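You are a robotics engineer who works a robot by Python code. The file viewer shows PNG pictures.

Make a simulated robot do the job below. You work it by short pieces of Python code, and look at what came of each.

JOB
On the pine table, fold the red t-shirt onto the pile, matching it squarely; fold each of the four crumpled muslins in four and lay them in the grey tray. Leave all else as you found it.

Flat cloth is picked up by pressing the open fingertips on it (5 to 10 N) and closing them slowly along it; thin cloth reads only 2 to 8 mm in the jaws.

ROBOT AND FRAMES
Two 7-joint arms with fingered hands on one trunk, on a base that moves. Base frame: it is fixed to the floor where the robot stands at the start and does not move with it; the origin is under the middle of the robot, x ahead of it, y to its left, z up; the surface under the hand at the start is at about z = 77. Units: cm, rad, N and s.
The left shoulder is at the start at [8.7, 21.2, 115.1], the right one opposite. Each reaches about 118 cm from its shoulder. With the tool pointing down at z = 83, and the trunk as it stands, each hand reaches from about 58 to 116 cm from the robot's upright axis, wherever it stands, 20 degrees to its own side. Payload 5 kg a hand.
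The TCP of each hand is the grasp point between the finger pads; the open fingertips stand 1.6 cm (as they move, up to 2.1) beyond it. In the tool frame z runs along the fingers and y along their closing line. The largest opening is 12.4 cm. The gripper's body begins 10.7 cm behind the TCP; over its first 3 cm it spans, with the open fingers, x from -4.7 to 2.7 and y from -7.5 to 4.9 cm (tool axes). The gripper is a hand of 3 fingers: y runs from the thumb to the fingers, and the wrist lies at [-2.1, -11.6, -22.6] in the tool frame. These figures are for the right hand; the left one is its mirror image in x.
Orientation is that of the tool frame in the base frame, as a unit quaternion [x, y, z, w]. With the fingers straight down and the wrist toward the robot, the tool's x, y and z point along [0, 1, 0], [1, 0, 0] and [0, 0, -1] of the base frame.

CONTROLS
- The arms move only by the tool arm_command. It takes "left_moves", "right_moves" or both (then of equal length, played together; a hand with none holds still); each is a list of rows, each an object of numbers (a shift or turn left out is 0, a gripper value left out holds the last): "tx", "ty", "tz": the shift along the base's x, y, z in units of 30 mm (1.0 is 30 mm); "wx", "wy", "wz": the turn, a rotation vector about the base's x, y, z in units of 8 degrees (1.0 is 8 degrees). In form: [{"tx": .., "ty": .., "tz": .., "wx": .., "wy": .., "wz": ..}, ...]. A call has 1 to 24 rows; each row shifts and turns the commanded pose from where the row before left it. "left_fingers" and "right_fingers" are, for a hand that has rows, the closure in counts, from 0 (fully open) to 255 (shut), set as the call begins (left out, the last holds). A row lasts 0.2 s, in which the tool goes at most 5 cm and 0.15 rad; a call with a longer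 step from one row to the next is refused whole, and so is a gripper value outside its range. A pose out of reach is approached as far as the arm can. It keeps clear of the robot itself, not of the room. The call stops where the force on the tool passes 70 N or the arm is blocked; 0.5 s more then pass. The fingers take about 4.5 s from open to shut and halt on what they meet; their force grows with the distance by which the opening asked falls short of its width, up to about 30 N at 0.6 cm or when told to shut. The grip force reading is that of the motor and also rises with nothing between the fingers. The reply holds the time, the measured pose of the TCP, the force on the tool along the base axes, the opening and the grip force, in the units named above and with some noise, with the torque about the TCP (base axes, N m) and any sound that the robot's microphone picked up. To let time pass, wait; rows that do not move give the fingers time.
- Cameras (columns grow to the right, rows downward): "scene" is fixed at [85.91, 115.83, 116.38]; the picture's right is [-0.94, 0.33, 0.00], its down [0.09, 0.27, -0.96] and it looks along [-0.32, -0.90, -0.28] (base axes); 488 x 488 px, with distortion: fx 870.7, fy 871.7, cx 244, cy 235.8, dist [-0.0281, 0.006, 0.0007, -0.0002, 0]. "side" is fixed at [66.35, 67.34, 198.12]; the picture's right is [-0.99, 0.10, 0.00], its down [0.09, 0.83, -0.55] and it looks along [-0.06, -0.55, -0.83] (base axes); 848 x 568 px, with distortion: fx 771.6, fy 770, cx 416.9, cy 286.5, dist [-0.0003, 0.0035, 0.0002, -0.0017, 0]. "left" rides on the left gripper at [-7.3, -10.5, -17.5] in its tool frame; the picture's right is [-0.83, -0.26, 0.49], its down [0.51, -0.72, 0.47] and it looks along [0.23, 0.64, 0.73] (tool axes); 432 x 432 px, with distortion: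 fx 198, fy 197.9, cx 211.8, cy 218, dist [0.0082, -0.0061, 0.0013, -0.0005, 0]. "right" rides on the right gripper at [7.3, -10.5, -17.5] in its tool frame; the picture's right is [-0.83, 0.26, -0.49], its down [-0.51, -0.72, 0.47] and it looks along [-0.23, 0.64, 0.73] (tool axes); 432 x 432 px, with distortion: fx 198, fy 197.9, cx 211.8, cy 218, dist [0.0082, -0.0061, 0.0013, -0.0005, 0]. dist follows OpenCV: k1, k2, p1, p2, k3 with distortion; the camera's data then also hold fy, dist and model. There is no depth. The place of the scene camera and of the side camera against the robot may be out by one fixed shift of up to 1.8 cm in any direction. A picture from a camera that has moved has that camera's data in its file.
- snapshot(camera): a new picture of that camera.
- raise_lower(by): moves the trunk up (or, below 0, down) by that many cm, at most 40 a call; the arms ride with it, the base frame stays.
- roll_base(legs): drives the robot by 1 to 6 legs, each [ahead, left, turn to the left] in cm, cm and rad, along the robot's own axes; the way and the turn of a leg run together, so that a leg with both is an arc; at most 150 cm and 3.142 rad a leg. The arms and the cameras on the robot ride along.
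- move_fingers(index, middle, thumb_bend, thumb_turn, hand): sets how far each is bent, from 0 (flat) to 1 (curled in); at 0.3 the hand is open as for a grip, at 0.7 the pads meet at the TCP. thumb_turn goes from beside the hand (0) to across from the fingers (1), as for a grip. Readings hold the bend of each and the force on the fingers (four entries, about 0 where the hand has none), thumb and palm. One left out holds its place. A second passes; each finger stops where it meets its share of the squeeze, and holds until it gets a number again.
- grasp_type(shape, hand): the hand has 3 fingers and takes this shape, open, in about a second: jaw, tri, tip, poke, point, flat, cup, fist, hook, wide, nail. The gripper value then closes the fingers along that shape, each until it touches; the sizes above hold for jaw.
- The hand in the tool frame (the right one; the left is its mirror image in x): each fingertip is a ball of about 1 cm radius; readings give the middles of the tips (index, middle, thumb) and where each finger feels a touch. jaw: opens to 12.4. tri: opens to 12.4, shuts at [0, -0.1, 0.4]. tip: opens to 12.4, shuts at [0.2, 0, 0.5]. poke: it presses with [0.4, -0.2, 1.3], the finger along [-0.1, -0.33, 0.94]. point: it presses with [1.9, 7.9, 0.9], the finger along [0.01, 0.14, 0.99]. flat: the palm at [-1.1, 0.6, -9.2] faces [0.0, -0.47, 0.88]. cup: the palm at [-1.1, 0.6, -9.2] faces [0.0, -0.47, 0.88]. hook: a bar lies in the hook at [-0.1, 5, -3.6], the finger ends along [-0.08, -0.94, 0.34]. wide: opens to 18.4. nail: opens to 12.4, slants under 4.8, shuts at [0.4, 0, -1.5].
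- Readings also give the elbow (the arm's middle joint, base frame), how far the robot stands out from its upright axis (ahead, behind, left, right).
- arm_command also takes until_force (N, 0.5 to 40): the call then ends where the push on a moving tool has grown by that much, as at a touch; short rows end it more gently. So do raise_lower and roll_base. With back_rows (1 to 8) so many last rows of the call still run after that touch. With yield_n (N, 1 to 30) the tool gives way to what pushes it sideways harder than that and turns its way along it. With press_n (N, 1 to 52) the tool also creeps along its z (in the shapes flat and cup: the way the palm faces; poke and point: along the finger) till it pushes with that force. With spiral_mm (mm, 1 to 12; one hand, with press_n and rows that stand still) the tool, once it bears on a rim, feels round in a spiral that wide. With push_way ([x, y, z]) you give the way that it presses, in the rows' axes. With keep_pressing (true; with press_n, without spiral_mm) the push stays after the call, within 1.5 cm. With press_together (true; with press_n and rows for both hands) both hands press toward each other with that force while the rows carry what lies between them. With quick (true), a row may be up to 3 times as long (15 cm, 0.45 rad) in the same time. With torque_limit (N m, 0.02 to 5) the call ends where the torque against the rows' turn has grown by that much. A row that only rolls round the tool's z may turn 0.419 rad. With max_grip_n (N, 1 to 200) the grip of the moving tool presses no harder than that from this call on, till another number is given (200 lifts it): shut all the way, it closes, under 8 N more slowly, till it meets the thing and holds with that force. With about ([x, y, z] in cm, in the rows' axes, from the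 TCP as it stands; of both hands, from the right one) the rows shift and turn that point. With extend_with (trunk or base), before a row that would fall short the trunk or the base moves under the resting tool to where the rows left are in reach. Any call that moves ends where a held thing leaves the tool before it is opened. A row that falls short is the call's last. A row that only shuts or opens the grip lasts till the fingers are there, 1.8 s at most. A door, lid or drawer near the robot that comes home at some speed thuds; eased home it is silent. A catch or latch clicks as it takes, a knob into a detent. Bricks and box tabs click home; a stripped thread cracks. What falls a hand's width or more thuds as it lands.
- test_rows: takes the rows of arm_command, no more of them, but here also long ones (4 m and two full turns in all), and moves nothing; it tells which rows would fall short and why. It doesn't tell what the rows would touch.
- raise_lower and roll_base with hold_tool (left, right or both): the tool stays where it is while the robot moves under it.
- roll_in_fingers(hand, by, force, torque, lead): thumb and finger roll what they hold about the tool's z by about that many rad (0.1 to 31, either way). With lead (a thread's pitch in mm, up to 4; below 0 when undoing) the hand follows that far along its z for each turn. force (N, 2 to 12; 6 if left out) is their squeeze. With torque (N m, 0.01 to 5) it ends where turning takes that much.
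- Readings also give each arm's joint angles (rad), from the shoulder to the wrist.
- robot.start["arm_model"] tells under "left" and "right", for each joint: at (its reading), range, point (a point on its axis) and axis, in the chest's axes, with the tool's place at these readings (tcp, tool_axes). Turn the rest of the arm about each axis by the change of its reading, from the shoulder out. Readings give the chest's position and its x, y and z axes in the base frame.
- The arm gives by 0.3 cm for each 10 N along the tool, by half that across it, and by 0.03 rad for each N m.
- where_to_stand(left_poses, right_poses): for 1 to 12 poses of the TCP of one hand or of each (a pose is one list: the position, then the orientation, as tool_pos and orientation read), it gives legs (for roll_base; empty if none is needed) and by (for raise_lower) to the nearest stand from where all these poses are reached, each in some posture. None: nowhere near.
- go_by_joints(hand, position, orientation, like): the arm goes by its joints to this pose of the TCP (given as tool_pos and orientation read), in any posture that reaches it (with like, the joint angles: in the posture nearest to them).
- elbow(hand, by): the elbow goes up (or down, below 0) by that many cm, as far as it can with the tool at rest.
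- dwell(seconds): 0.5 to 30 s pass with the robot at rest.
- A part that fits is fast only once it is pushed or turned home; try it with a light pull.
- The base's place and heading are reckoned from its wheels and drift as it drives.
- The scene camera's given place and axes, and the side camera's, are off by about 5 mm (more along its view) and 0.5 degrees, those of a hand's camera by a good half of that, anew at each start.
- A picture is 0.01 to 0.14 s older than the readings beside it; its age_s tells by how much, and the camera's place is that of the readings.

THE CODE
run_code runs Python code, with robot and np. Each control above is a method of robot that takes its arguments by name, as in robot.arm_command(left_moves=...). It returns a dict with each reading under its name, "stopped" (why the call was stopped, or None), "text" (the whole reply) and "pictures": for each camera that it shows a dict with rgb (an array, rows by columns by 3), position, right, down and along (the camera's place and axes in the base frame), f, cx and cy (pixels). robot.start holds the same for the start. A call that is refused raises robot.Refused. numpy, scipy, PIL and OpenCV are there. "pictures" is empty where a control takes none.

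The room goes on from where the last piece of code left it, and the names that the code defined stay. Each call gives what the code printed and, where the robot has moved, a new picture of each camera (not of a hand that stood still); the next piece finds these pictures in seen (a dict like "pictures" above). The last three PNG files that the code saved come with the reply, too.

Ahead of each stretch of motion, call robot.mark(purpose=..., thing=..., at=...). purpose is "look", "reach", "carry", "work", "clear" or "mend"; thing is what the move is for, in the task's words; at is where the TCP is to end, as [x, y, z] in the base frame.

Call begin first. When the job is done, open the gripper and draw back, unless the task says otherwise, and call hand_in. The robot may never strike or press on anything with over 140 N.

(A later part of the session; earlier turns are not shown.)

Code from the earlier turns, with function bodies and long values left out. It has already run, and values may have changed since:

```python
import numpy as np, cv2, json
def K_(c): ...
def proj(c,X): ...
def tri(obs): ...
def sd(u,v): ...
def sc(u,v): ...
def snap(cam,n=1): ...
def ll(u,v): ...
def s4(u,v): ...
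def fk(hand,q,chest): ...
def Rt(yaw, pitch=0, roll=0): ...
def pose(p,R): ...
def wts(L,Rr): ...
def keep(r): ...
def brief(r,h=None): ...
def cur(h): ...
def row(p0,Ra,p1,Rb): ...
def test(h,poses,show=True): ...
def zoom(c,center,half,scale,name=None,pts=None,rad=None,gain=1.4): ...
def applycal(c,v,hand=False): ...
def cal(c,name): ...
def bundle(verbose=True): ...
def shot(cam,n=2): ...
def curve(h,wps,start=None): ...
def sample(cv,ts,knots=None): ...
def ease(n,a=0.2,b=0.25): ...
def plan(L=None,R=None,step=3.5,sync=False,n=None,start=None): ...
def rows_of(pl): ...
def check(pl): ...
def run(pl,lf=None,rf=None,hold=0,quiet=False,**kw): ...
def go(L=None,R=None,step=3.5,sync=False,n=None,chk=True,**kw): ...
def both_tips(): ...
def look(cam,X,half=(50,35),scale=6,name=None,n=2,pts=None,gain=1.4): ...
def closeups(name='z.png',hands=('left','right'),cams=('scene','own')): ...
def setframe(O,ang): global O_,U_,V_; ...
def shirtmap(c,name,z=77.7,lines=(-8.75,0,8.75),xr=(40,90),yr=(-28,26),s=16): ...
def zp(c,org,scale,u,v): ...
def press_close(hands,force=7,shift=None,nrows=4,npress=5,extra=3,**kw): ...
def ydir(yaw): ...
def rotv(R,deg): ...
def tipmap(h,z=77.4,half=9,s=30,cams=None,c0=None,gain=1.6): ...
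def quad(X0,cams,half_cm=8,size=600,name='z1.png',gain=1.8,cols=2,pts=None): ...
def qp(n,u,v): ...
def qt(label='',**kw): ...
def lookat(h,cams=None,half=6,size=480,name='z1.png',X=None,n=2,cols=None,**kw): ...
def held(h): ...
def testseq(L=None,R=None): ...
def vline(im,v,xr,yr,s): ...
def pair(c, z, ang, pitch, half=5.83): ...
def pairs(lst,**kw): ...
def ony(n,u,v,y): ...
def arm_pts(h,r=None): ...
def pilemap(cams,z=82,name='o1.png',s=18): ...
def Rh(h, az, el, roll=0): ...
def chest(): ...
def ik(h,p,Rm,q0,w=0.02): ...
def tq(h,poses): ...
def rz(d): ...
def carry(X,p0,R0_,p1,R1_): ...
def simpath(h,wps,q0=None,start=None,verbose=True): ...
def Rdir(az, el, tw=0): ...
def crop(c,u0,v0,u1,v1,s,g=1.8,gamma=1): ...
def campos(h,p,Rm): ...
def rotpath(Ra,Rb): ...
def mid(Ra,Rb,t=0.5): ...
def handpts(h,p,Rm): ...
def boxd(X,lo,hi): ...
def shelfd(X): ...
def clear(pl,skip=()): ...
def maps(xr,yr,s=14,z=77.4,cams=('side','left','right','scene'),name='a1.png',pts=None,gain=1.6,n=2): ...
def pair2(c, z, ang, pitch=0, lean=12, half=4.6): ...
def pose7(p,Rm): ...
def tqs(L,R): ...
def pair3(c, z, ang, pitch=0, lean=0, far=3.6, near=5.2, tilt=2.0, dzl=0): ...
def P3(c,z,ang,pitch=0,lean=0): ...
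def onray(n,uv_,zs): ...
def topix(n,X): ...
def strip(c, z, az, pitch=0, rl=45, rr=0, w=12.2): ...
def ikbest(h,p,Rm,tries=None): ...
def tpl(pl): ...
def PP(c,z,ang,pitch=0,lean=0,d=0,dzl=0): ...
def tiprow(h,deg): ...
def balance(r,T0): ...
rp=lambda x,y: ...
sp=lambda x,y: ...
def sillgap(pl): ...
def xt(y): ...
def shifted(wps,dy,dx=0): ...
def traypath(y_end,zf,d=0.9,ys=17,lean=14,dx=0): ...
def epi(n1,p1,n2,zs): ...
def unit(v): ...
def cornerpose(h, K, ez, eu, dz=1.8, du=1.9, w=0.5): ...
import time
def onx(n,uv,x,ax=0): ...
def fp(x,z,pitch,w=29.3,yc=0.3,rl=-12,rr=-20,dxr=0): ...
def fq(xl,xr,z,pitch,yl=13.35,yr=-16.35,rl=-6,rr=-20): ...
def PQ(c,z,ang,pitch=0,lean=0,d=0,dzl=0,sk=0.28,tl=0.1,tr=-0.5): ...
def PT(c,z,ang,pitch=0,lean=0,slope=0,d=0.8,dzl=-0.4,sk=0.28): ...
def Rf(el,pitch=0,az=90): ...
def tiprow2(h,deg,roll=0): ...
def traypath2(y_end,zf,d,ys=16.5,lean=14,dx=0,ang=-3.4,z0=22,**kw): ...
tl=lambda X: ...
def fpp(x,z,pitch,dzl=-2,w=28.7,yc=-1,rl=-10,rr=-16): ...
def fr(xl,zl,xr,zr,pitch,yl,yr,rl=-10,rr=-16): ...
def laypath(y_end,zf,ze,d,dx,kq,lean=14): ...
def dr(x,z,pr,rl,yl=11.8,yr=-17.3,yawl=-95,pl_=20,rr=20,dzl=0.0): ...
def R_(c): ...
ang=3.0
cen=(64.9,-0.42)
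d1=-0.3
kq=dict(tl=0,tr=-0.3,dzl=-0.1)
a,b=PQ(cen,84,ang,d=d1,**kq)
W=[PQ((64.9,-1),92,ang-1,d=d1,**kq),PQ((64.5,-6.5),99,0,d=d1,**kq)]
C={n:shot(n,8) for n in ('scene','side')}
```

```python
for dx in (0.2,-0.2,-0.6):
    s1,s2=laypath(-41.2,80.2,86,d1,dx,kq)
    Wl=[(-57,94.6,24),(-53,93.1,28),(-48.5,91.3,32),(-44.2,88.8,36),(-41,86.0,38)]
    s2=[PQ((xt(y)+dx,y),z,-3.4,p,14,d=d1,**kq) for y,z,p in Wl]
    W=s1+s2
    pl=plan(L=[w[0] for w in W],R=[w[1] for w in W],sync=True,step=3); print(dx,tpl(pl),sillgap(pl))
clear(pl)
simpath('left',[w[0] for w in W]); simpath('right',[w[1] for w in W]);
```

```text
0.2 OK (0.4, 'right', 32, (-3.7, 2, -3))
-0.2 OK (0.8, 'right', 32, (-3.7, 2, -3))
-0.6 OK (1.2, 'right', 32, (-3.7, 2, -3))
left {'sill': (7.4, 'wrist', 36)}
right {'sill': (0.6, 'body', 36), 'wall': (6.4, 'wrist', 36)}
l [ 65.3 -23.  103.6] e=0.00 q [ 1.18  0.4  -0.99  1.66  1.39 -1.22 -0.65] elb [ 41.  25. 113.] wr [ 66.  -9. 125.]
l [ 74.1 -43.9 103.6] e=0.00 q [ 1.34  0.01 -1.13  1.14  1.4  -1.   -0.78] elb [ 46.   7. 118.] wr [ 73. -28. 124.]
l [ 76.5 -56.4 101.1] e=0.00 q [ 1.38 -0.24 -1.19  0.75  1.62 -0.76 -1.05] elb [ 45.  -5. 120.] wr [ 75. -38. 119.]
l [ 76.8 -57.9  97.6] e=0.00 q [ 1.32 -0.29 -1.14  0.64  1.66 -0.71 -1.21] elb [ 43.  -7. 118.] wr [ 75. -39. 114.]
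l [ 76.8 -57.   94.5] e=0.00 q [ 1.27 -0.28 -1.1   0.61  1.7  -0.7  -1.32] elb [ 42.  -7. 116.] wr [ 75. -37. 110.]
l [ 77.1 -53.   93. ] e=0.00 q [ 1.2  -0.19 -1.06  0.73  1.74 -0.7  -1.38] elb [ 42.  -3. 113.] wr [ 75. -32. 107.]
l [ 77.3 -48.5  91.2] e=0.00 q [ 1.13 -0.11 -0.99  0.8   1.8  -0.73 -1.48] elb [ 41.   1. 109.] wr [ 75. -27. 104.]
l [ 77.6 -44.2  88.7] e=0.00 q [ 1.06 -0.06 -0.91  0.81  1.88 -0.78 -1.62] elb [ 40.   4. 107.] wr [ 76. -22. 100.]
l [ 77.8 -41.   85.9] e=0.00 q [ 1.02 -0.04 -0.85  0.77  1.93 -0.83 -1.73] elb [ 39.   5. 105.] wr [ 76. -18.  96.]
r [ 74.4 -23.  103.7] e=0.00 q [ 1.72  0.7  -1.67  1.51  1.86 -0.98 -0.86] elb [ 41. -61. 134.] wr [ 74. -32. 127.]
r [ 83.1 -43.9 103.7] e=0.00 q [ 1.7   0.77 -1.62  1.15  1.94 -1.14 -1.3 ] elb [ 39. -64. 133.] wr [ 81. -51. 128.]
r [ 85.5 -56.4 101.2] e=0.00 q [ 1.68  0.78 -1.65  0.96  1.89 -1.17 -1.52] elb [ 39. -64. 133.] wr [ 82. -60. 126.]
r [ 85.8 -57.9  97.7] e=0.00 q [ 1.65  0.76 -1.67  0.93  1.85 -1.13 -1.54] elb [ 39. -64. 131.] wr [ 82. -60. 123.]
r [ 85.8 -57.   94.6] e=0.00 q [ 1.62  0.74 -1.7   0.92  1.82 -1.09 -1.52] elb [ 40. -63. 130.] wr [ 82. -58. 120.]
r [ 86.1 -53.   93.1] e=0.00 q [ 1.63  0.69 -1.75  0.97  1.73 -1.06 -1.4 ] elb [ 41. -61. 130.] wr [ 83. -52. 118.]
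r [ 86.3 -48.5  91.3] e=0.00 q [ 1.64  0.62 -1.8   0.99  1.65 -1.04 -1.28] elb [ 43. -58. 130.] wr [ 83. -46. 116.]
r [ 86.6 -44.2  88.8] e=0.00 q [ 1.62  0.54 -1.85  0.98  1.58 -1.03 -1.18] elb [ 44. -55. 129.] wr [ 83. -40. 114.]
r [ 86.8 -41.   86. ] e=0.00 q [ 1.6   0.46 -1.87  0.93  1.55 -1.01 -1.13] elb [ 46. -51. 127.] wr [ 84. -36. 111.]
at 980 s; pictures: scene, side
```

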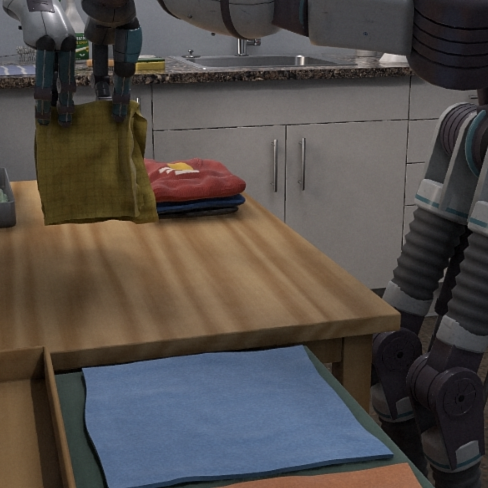

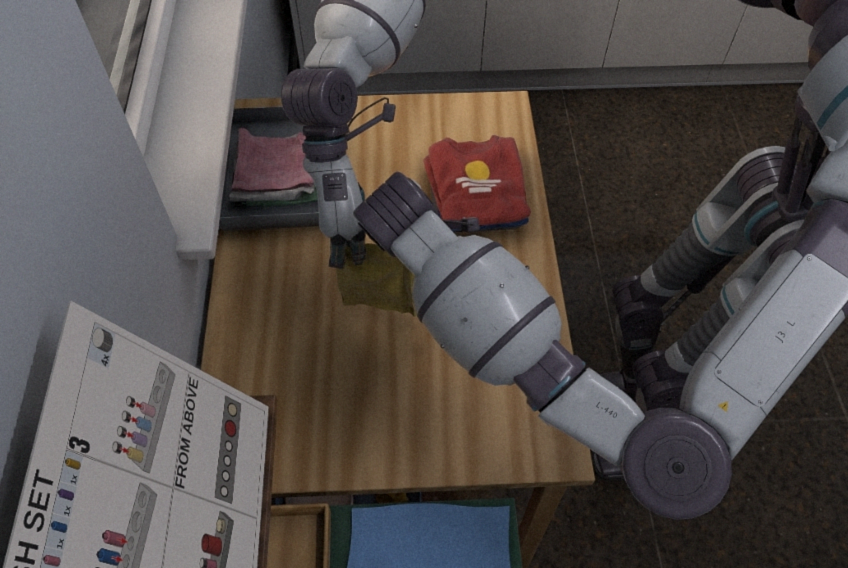

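```python
dx=-0.35; ln=17
s1,_=laypath(-41.2,80.2,86,d1,dx,kq,lean=ln)
s2=[PQ((xt(y)+dx,y),z,-3.4,p,ln,d=d1,**kq) for y,z,p in Wl]
W=s1+s2
pl=plan(L=[w[0] for w in W],R=[w[1] for w in W],sync=True,step=3); print(tpl(pl),sillgap(pl)); ok=tpl(pl)=='OK' and sillgap(pl)[0]>=1
pl=plan(L=[w[0] for w in s1],R=[w[1] for w in s1],sync=True,step=3)
robot.mark(purpose='carry',thing='yellow muslin',at=[82.6,-41,86])
if ok:
    r=run(pl); time.sleep(2.5)
    C={n:shot(n,5) for n in ('side','left','right')}
    quad([80,-53,85],C,15,600,'q.png',gain=2.6,cols=3)
```

```text
OK (1.1, 'right', 31, (-2.7, -1, 0.5))
t=987.9 stop=None 
 l p=[77.12, -57.94, 97.69] F=[-0.9, 0.9, 0.6] open=0.00 gf=30.3 ff=[0.0, 0.1, 0.0, 0.0, 0.0, 0.0] elb=[45.0, -6.0, 120.0] 
 r p=[86.09, -57.9, 97.74] F=[-0.4, 0.5, 1.0] open=0.00 gf=30.2 ff=[0.1, 0.1, 0.0, 0.0, 0.1, 0.1] elb=[38.0, -64.0, 131.0]
at 988 s; pictures: scene, right, left, side, q.png
```

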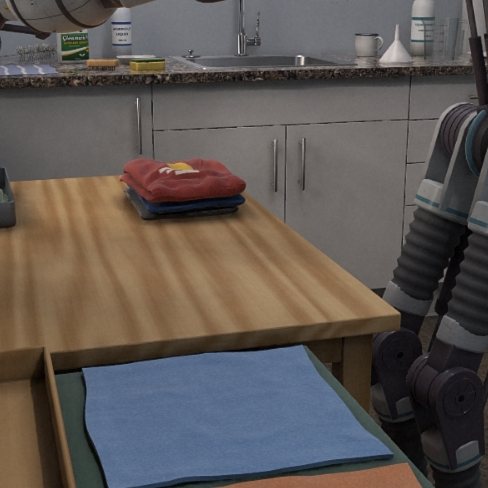

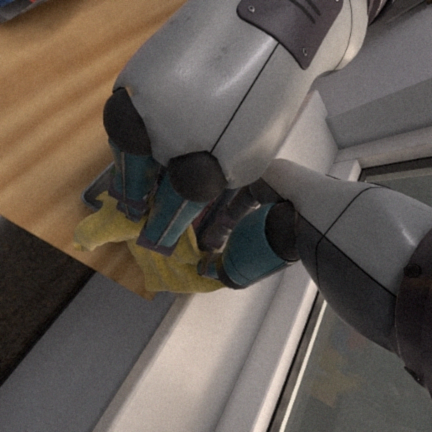

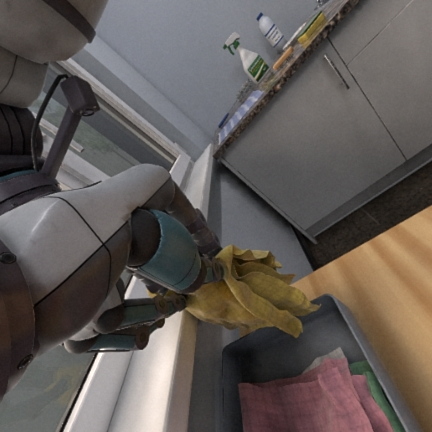

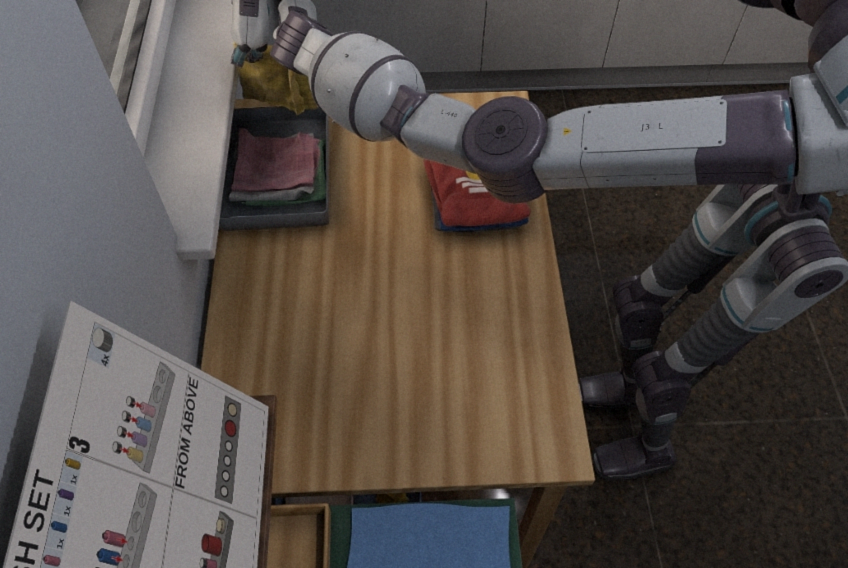

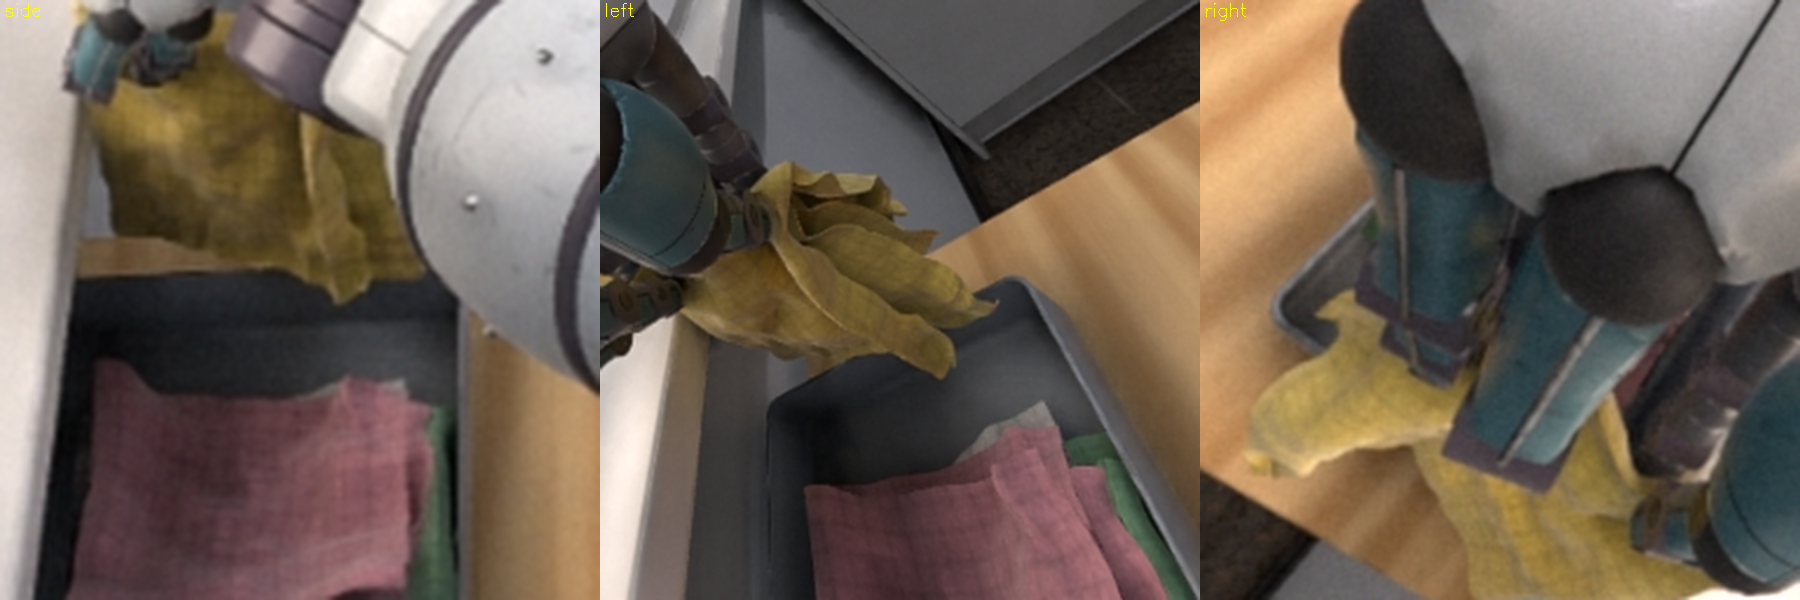

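```python
time.sleep(2)
C={n:shot(n,8) for n in ('side','left','right')}
quad([79,-59,84],C,12,600,'q.png',gain=3,cols=3)
```

```text
at 988 s; pictures: q.png
```

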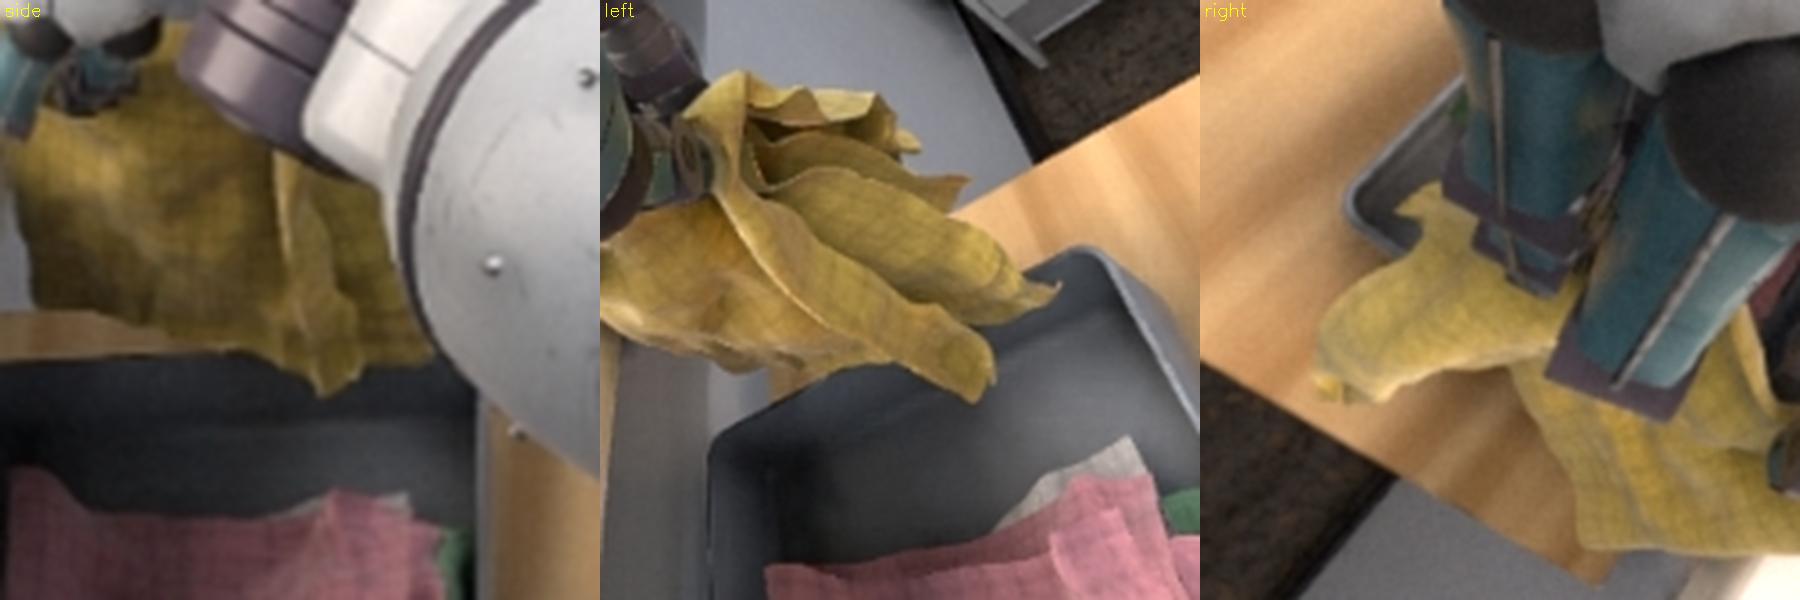

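```python
qt('D',side=(325,395),left=(975,402))
qt('A',left=(1060,288),right=(1395,212))
qt('C',left=(920,148),right=(1320,390))
for n,p in [('side',(325,395)),('side',(35,305)),('side',(200,348)),('left',(975,402)),('left',(1060,288)),('left',(970,180)),('left',(920,148)),('right',(1320,390)),('right',(1580,548)),('right',(1510,368))]:
    print(n,p,[onx(n,p,z,2).tolist() for z in (82,83,84)])
for n,p in [('side',(200,352)),('side',(20,363)),('left',(1085,247)),('left',(715,445)),('right',(1345,200))]: print('rim',n,onx(n,p,81,2))
```

```text
D [ 78.36 -55.5   82.51] [0.07 0.07]
A [ 74.01 -58.08  81.48] [0.07 0.07]
C [ 75.78 -64.84  84.16] [0.1 0.1]
side (325, 395) [[78.5, -56.1, 82.0], [78.4, -55.1, 83.0], [78.3, -54.0, 84.0]]
side (35, 305) [[89.9, -62.4, 82.0], [89.7, -61.3, 83.0], [89.5, -60.2, 84.0]]
side (200, 348) [[83.4, -59.3, 82.0], [83.2, -58.2, 83.0], [83.1, -57.1, 84.0]]
left (975, 402) [[78.5, -55.7, 82.0], [78.0, -55.2, 83.0], [77.5, -54.6, 84.0]]
left (1060, 288) [[73.8, -57.8, 82.0], [73.5, -57.2, 83.0], [73.1, -56.5, 84.0]]
left (970, 180) [[75.0, -63.8, 82.0], [74.7, -63.0, 83.0], [74.3, -62.1, 84.0]]
left (920, 148) [[76.6, -67.0, 82.0], [76.2, -66.0, 83.0], [75.8, -65.0, 84.0]]
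right (1320, 390) [[76.0, -65.0, 82.0], [75.9, -64.9, 83.0], [75.9, -64.8, 84.0]]
right (1580, 548) [[88.3, -65.9, 82.0], [87.9, -65.8, 83.0], [87.4, -65.7, 84.0]]
right (1510, 368) [[81.2, -60.9, 82.0], [81.0, -60.9, 83.0], [80.7, -61.0, 84.0]]
rim side [ 83.5 -60.1  81. ]
rim side [ 90.7 -60.2  81. ]
rim left [ 72.5 -59.3  81. ]
rim left [ 93.4 -60.   81. ]
rim right [ 72.5 -58.6  81. ]
at 988 s; pictures: none, as the robot has not moved
```

```python
print(cur('left')[0], cur('right')[0])
from PIL import Image
a=robot.snapshot(camera='side')['pictures']['side']['rgb']
b=robot.snapshot(camera='scene')['pictures']['scene']['rgb']
Image.fromarray(a).resize((1272,852)).save('s_side.png')
Image.fromarray(b).resize((976,976)).save('s_scene.png')
```

```text
[ 77.12 -57.94  97.69] [ 86.09 -57.9   97.74]
at 988 s; pictures: s_side.png, s_scene.png
```

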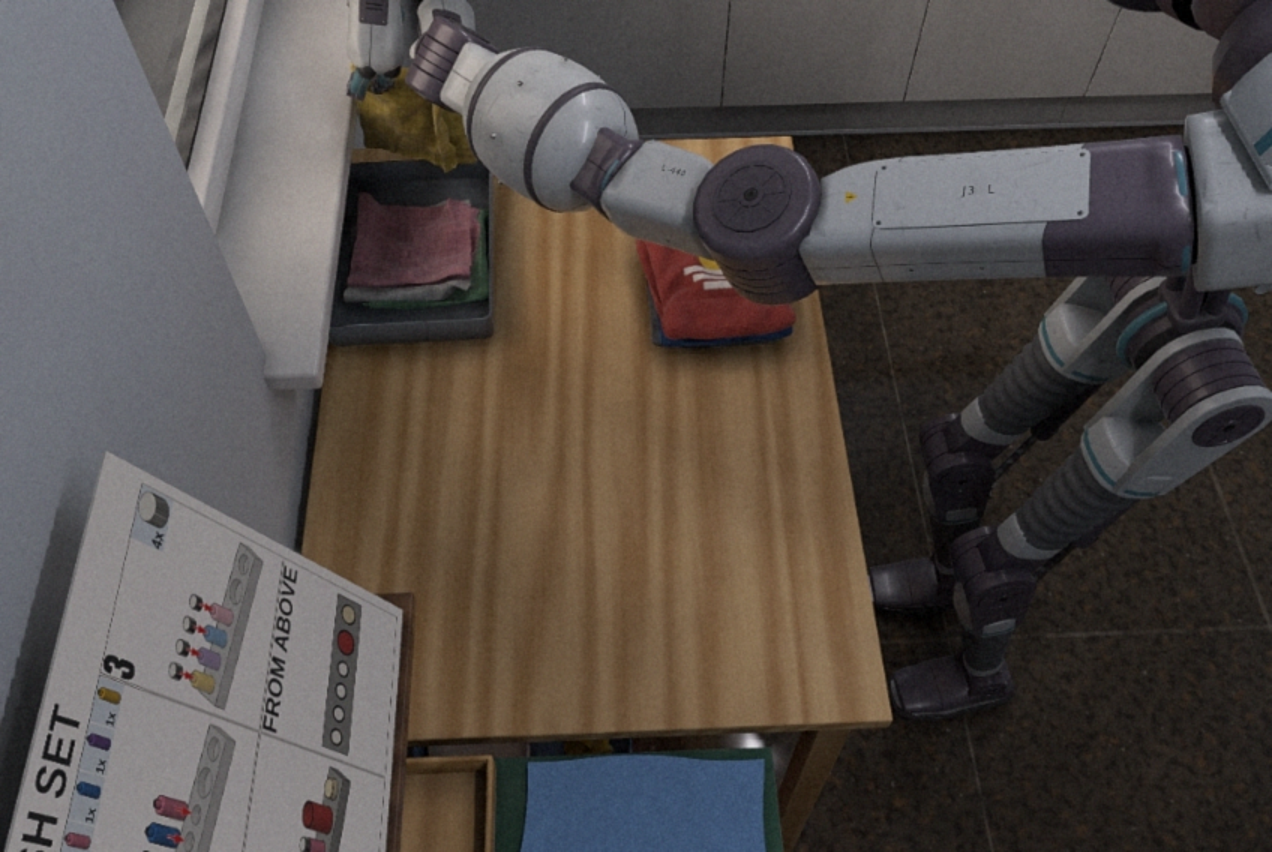

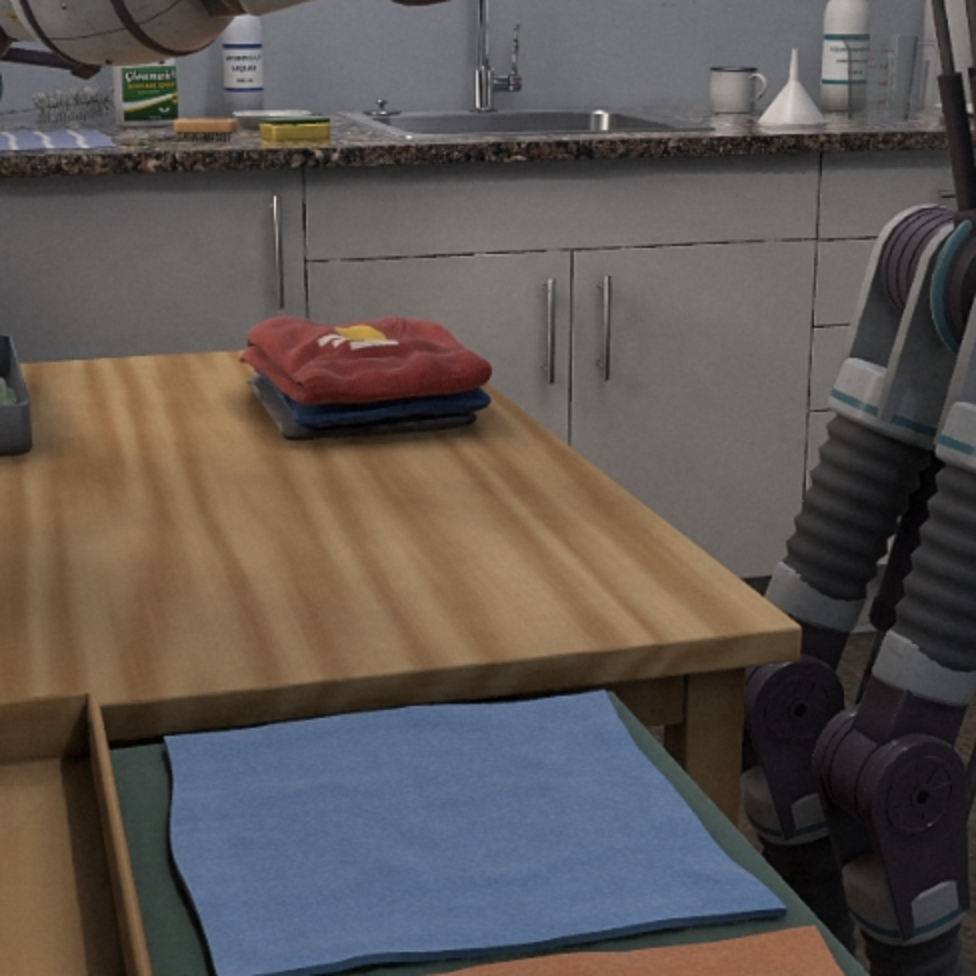

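```python
l=robot.snapshot(camera='left')['pictures']['left']['rgb']
r=robot.snapshot(camera='right')['pictures']['right']['rgb']
im=np.hstack([l,r])
im=np.clip(im.astype(float)*1.4,0,255).astype(np.uint8)
Image.fromarray(im).resize((1728,864),Image.LANCZOS).save('hands.png')
a=robot.snapshot(camera='side')['pictures']['side']['rgb']
c=np.clip(a[0:250,200:400].astype(float)*1.6,0,255).astype(np.uint8)
Image.fromarray(c).resize((1000,1250),Image.LANCZOS).save('zs.png')
```

```text
at 988 s; pictures: hands.png, zs.png
```

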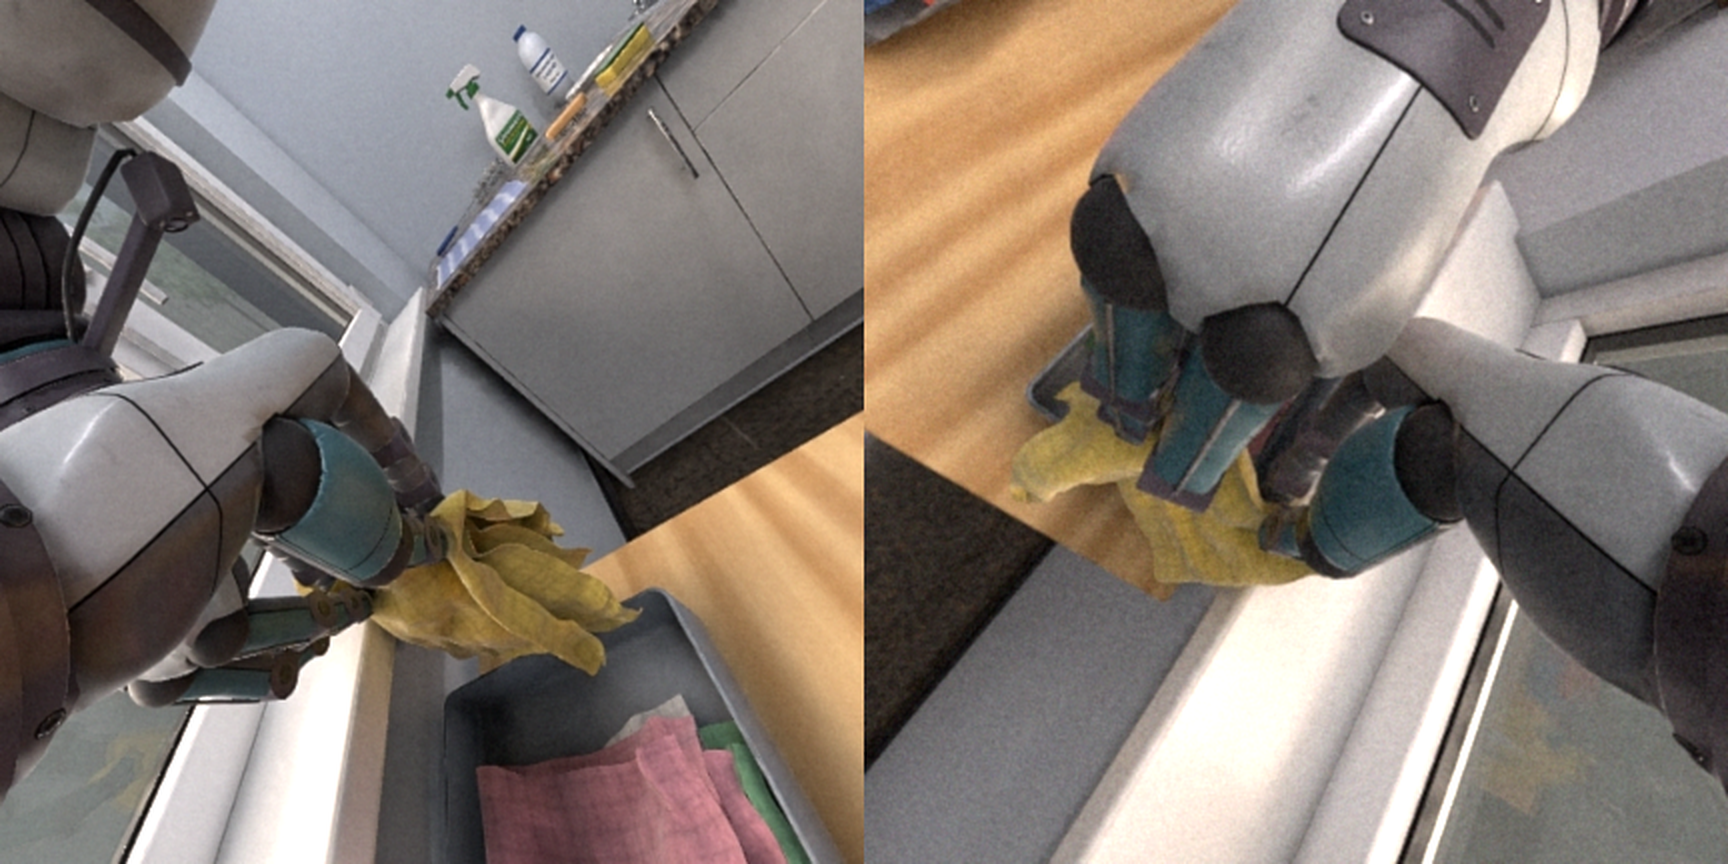

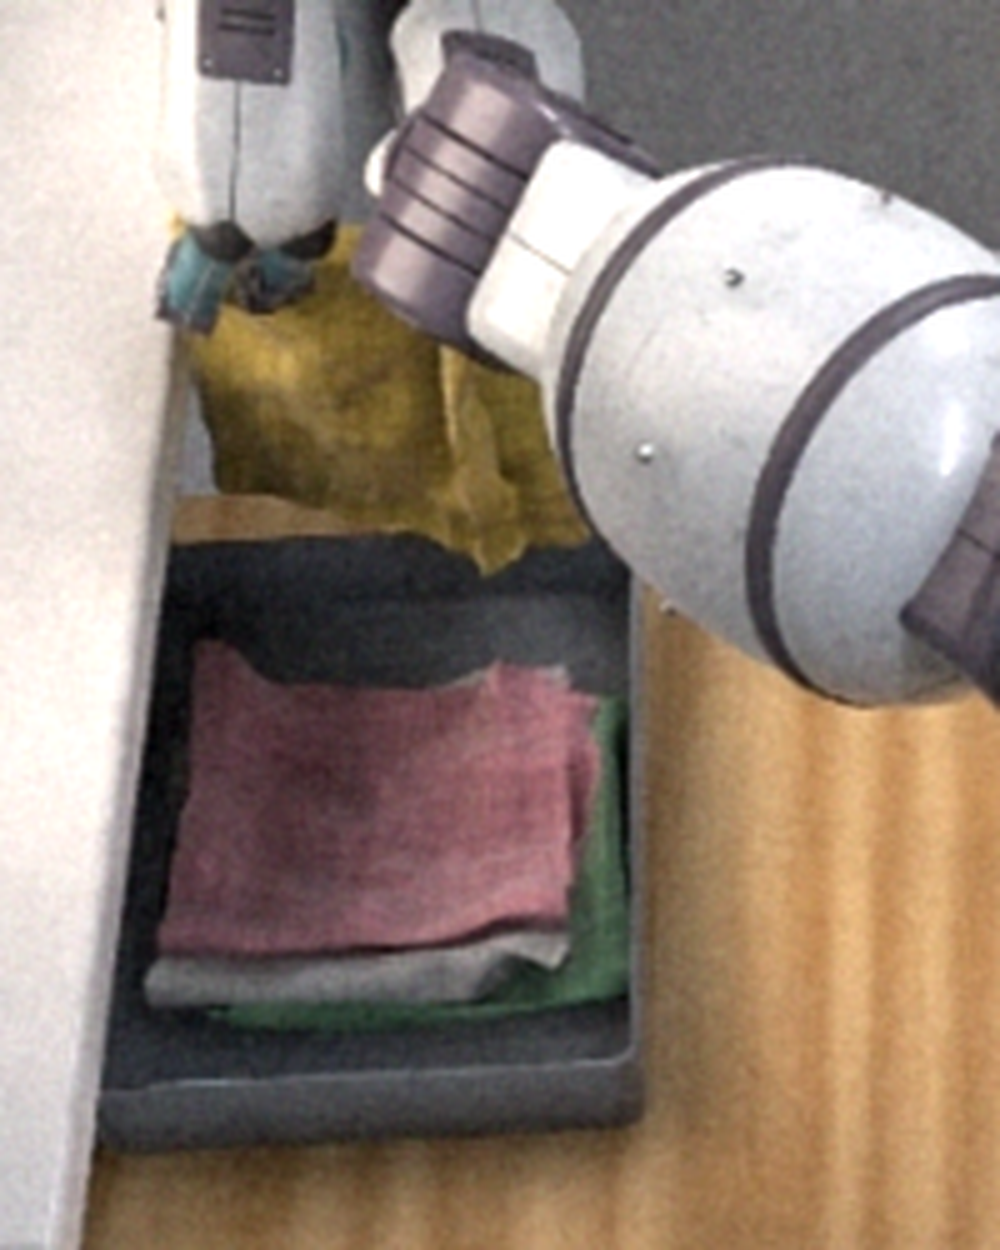

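```python
Wl=[(-55.8,95.3,24),(-52,93.7,28),(-48,92.2,31),(-44,89.9,34.5),(-41,87.6,37),(-39,86.2,38)]
s2=[PQ((xt(y)+dx,y),z,-3.4,p,ln,d=d1,**kq) for y,z,p in Wl]
pl=plan([a for a,b in s2],[b for a,b in s2],step=1.4,sync=True)
print(len(pl['left'][0]), sillgap(pl), tpl(pl))
try: print(clear(pl))
except Exception as e: print(e)
for y,z,p in Wl: print(y,z,round(np.hypot(y+53.5,z-80),1), round(np.hypot(y+60,z-81),1))
print(s2[-1][0][0],s2[-1][1][0])
```

```text
21 (1.1, 'right', 14, (-2.7, 0, 0.5)) OK
left {}
right {'sill': (0.9, 'body', 20), 'wall': (7.2, 'wrist', 20)}
None
-55.8 95.3 15.5 14.9
-52 93.7 13.8 15.0
-48 92.2 13.4 16.4
-44 89.9 13.7 18.3
-41 87.6 14.6 20.1
-39 86.2 15.8 21.6
[ 78.11757902 -39.00373251  86.1       ] [ 87.13494904 -38.97847557  86.2       ]
at 988 s; pictures: scene, side
```

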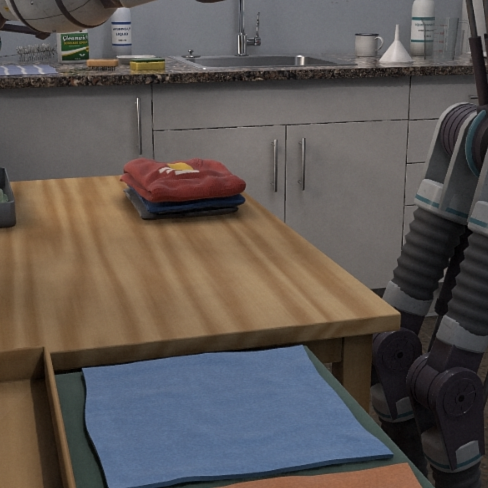

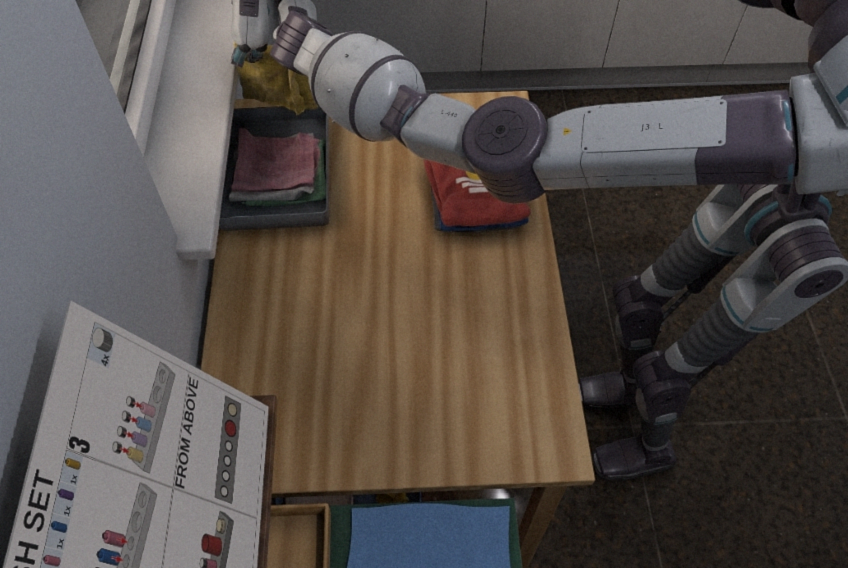

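```python
Wl=[(-55.6,95.4,24,-0.35),(-52,93.9,28,-0.4),(-48,92.4,31,-0.45),(-44,90.1,34.5,-0.55),(-41,87.7,37,-0.65),(-39,86.2,38,-0.7)]
s2=[PQ((xt(y)+ddx,y),z,-3.4,p,ln,d=d1,**kq) for y,z,p,ddx in Wl]
pl=plan([a for a,b in s2],[b for a,b in s2],step=1.4,sync=True)
print(sillgap(pl),tpl(pl)); clear(pl)
robot.mark(purpose='carry',thing='yellow muslin into the grey tray',at=[float(v) for v in s2[-1][1][0]])
r=go([a for a,b in s2[:3]],[b for a,b in s2[:3]],step=1.3,sync=True)
def look3():
    l=robot.snapshot(camera='left')['pictures']['left']['rgb']
    r=robot.snapshot(camera='right')['pictures']['right']['rgb']
    im=np.clip(np.hstack([l,r]).astype(float)*1.4,0,255).astype(np.uint8)
    Image.fromarray(im).resize((1728,864),Image.LANCZOS).save('hands.png')
    a=np.mean([robot.snapshot(camera='side')['pictures']['side']['rgb'] for _ in range(3)],0)
    c=np.clip(a[20:250,200:400].astype(float)*1.6,0,255).astype(np.uint8)
    Image.fromarray(c).resize((1000,1150),Image.LANCZOS).save('zs.png')
time.sleep(1); look3()
```

```text
(1.1, 'right', 9, (-2.7, 1.5, 0.5)) OK
left {}
right {'sill': (1.2, 'body', 20), 'wall': (7.5, 'wrist', 20)}
t=990.7 stop=None 
 l p=[77.44, -47.99, 92.37] F=[-1.0, 1.3, 0.4] open=0.00 gf=30.1 ff=[0.0, 0.1, 0.1, 0.0, 0.0, 0.0] elb=[44.0, 5.0, 114.0] 
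 r p=[86.48, -48.01, 92.43] F=[-0.3, 0.6, 0.9] open=0.00 gf=30.3 ff=[0.0, 0.0, 0.0, 0.0, 0.0, 0.0] elb=[42.0, -60.0, 131.0]
at 991 s; pictures: scene, right, left, side, hands.png, zs.png
```

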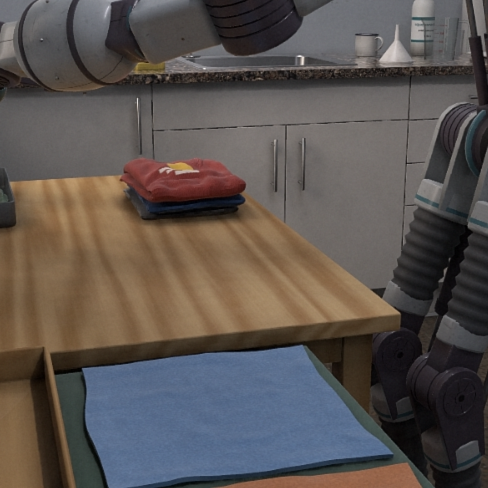

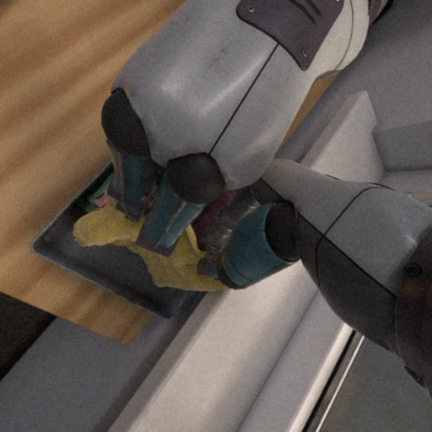

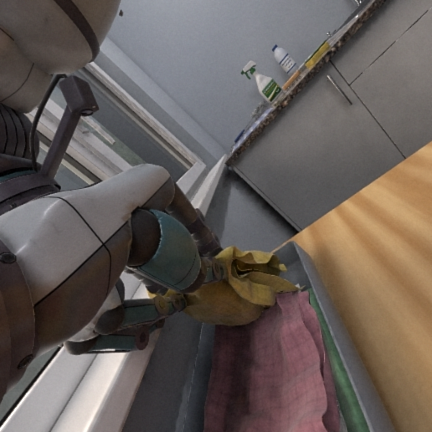

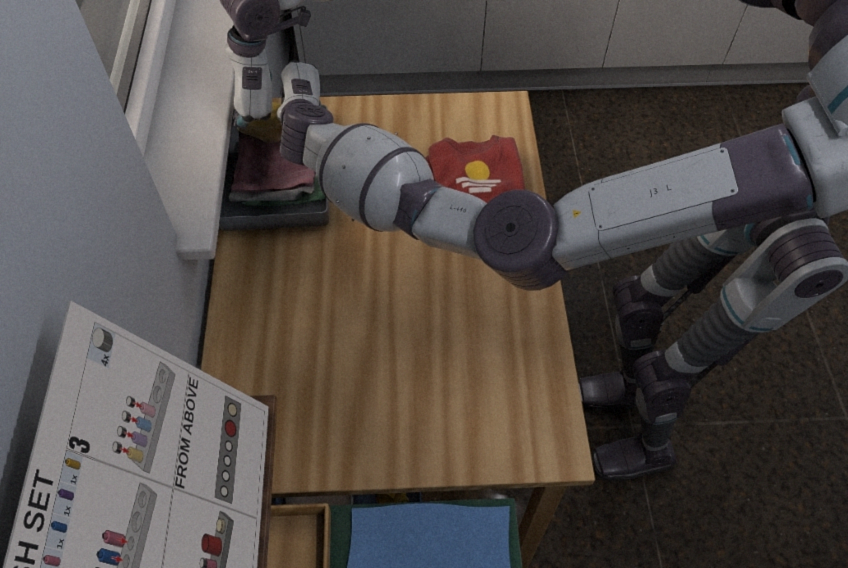

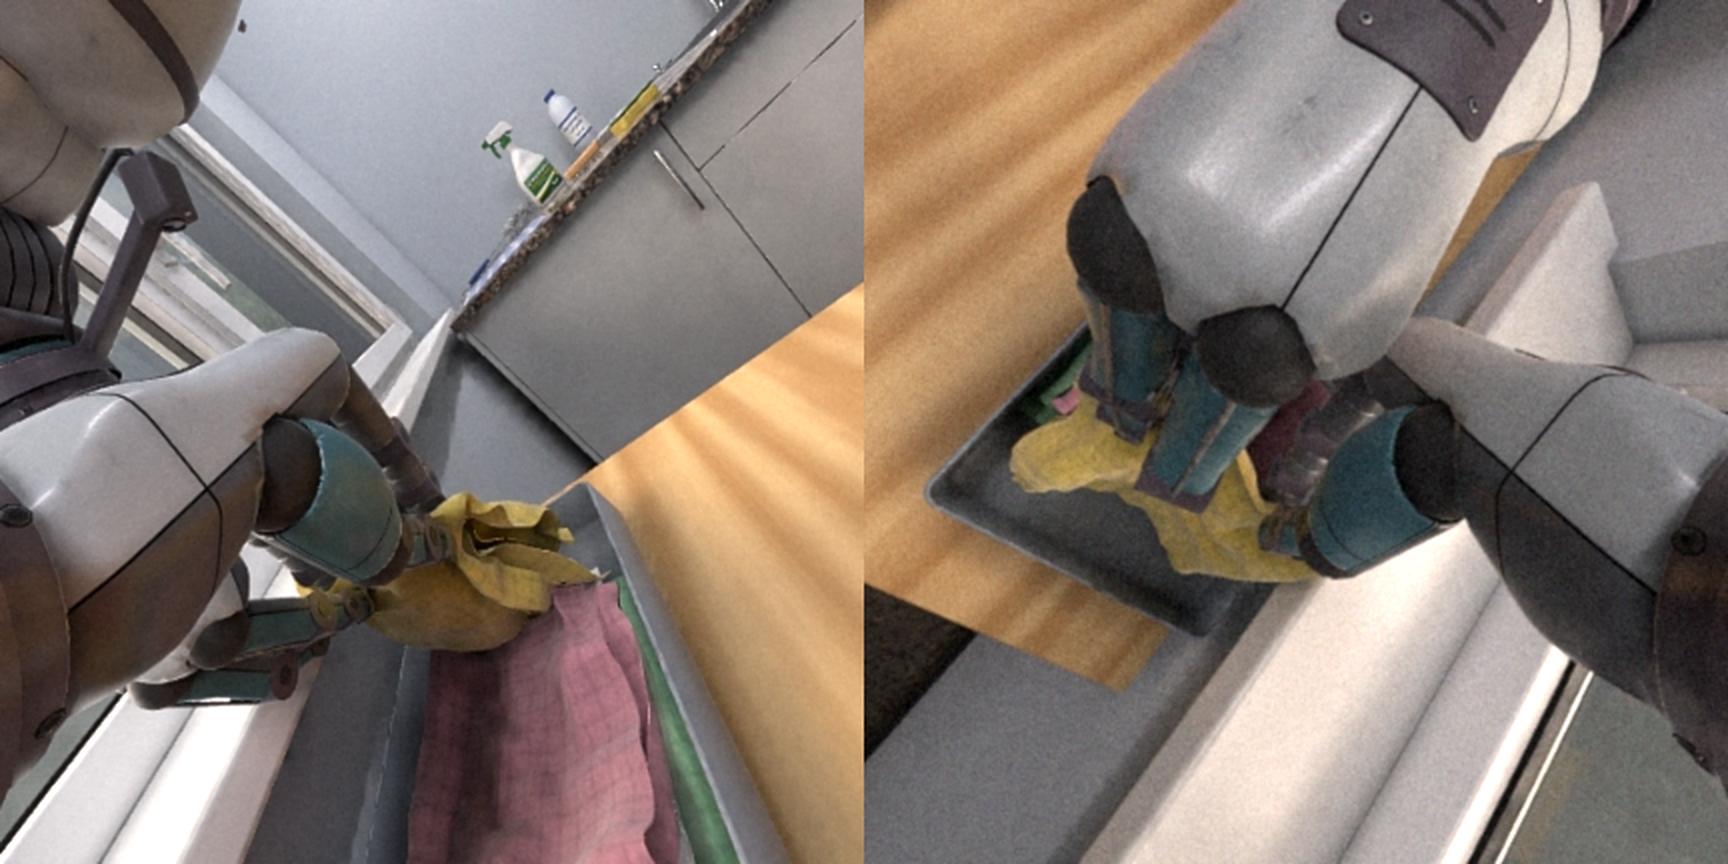

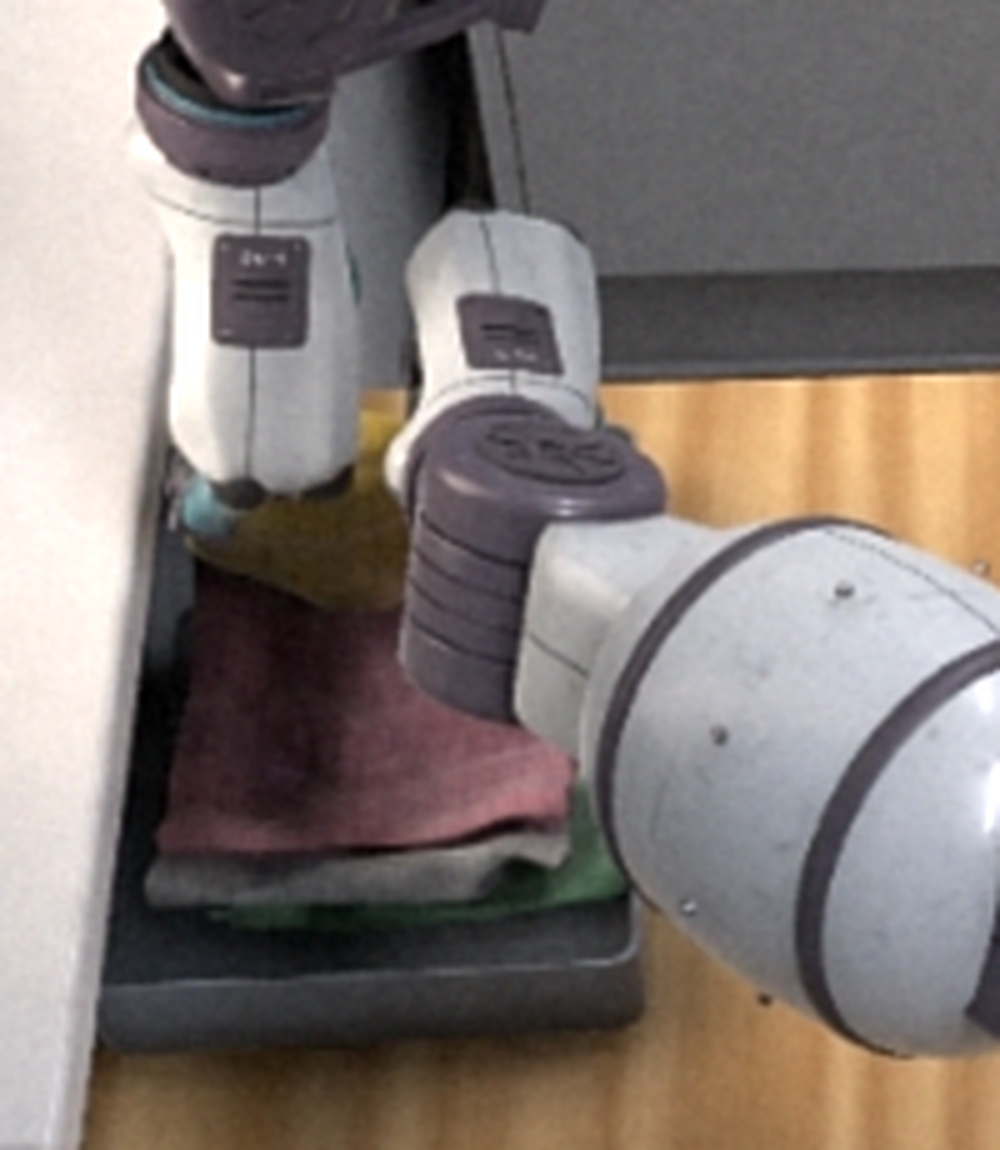

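```python
r=go([a for a,b in s2[3:]],[b for a,b in s2[3:]],step=1.3,sync=True)
time.sleep(1); look3()
```

```text
t=993.4 stop=None 
 l p=[77.76, -38.99, 86.08] F=[-1.4, 1.2, 0.9] open=0.00 gf=30.1 ff=[0.0, 0.1, 0.0, 0.0, 0.0, 0.1] elb=[40.0, 10.0, 107.0] 
 r p=[86.8, -38.99, 86.17] F=[0.0, 0.8, 1.1] open=0.00 gf=29.6 ff=[0.1, 0.0, 0.0, 0.0, 0.0, 0.0] elb=[46.0, -51.0, 128.0]
at 993 s; pictures: scene, right, left, side, hands.png, zs.png
```

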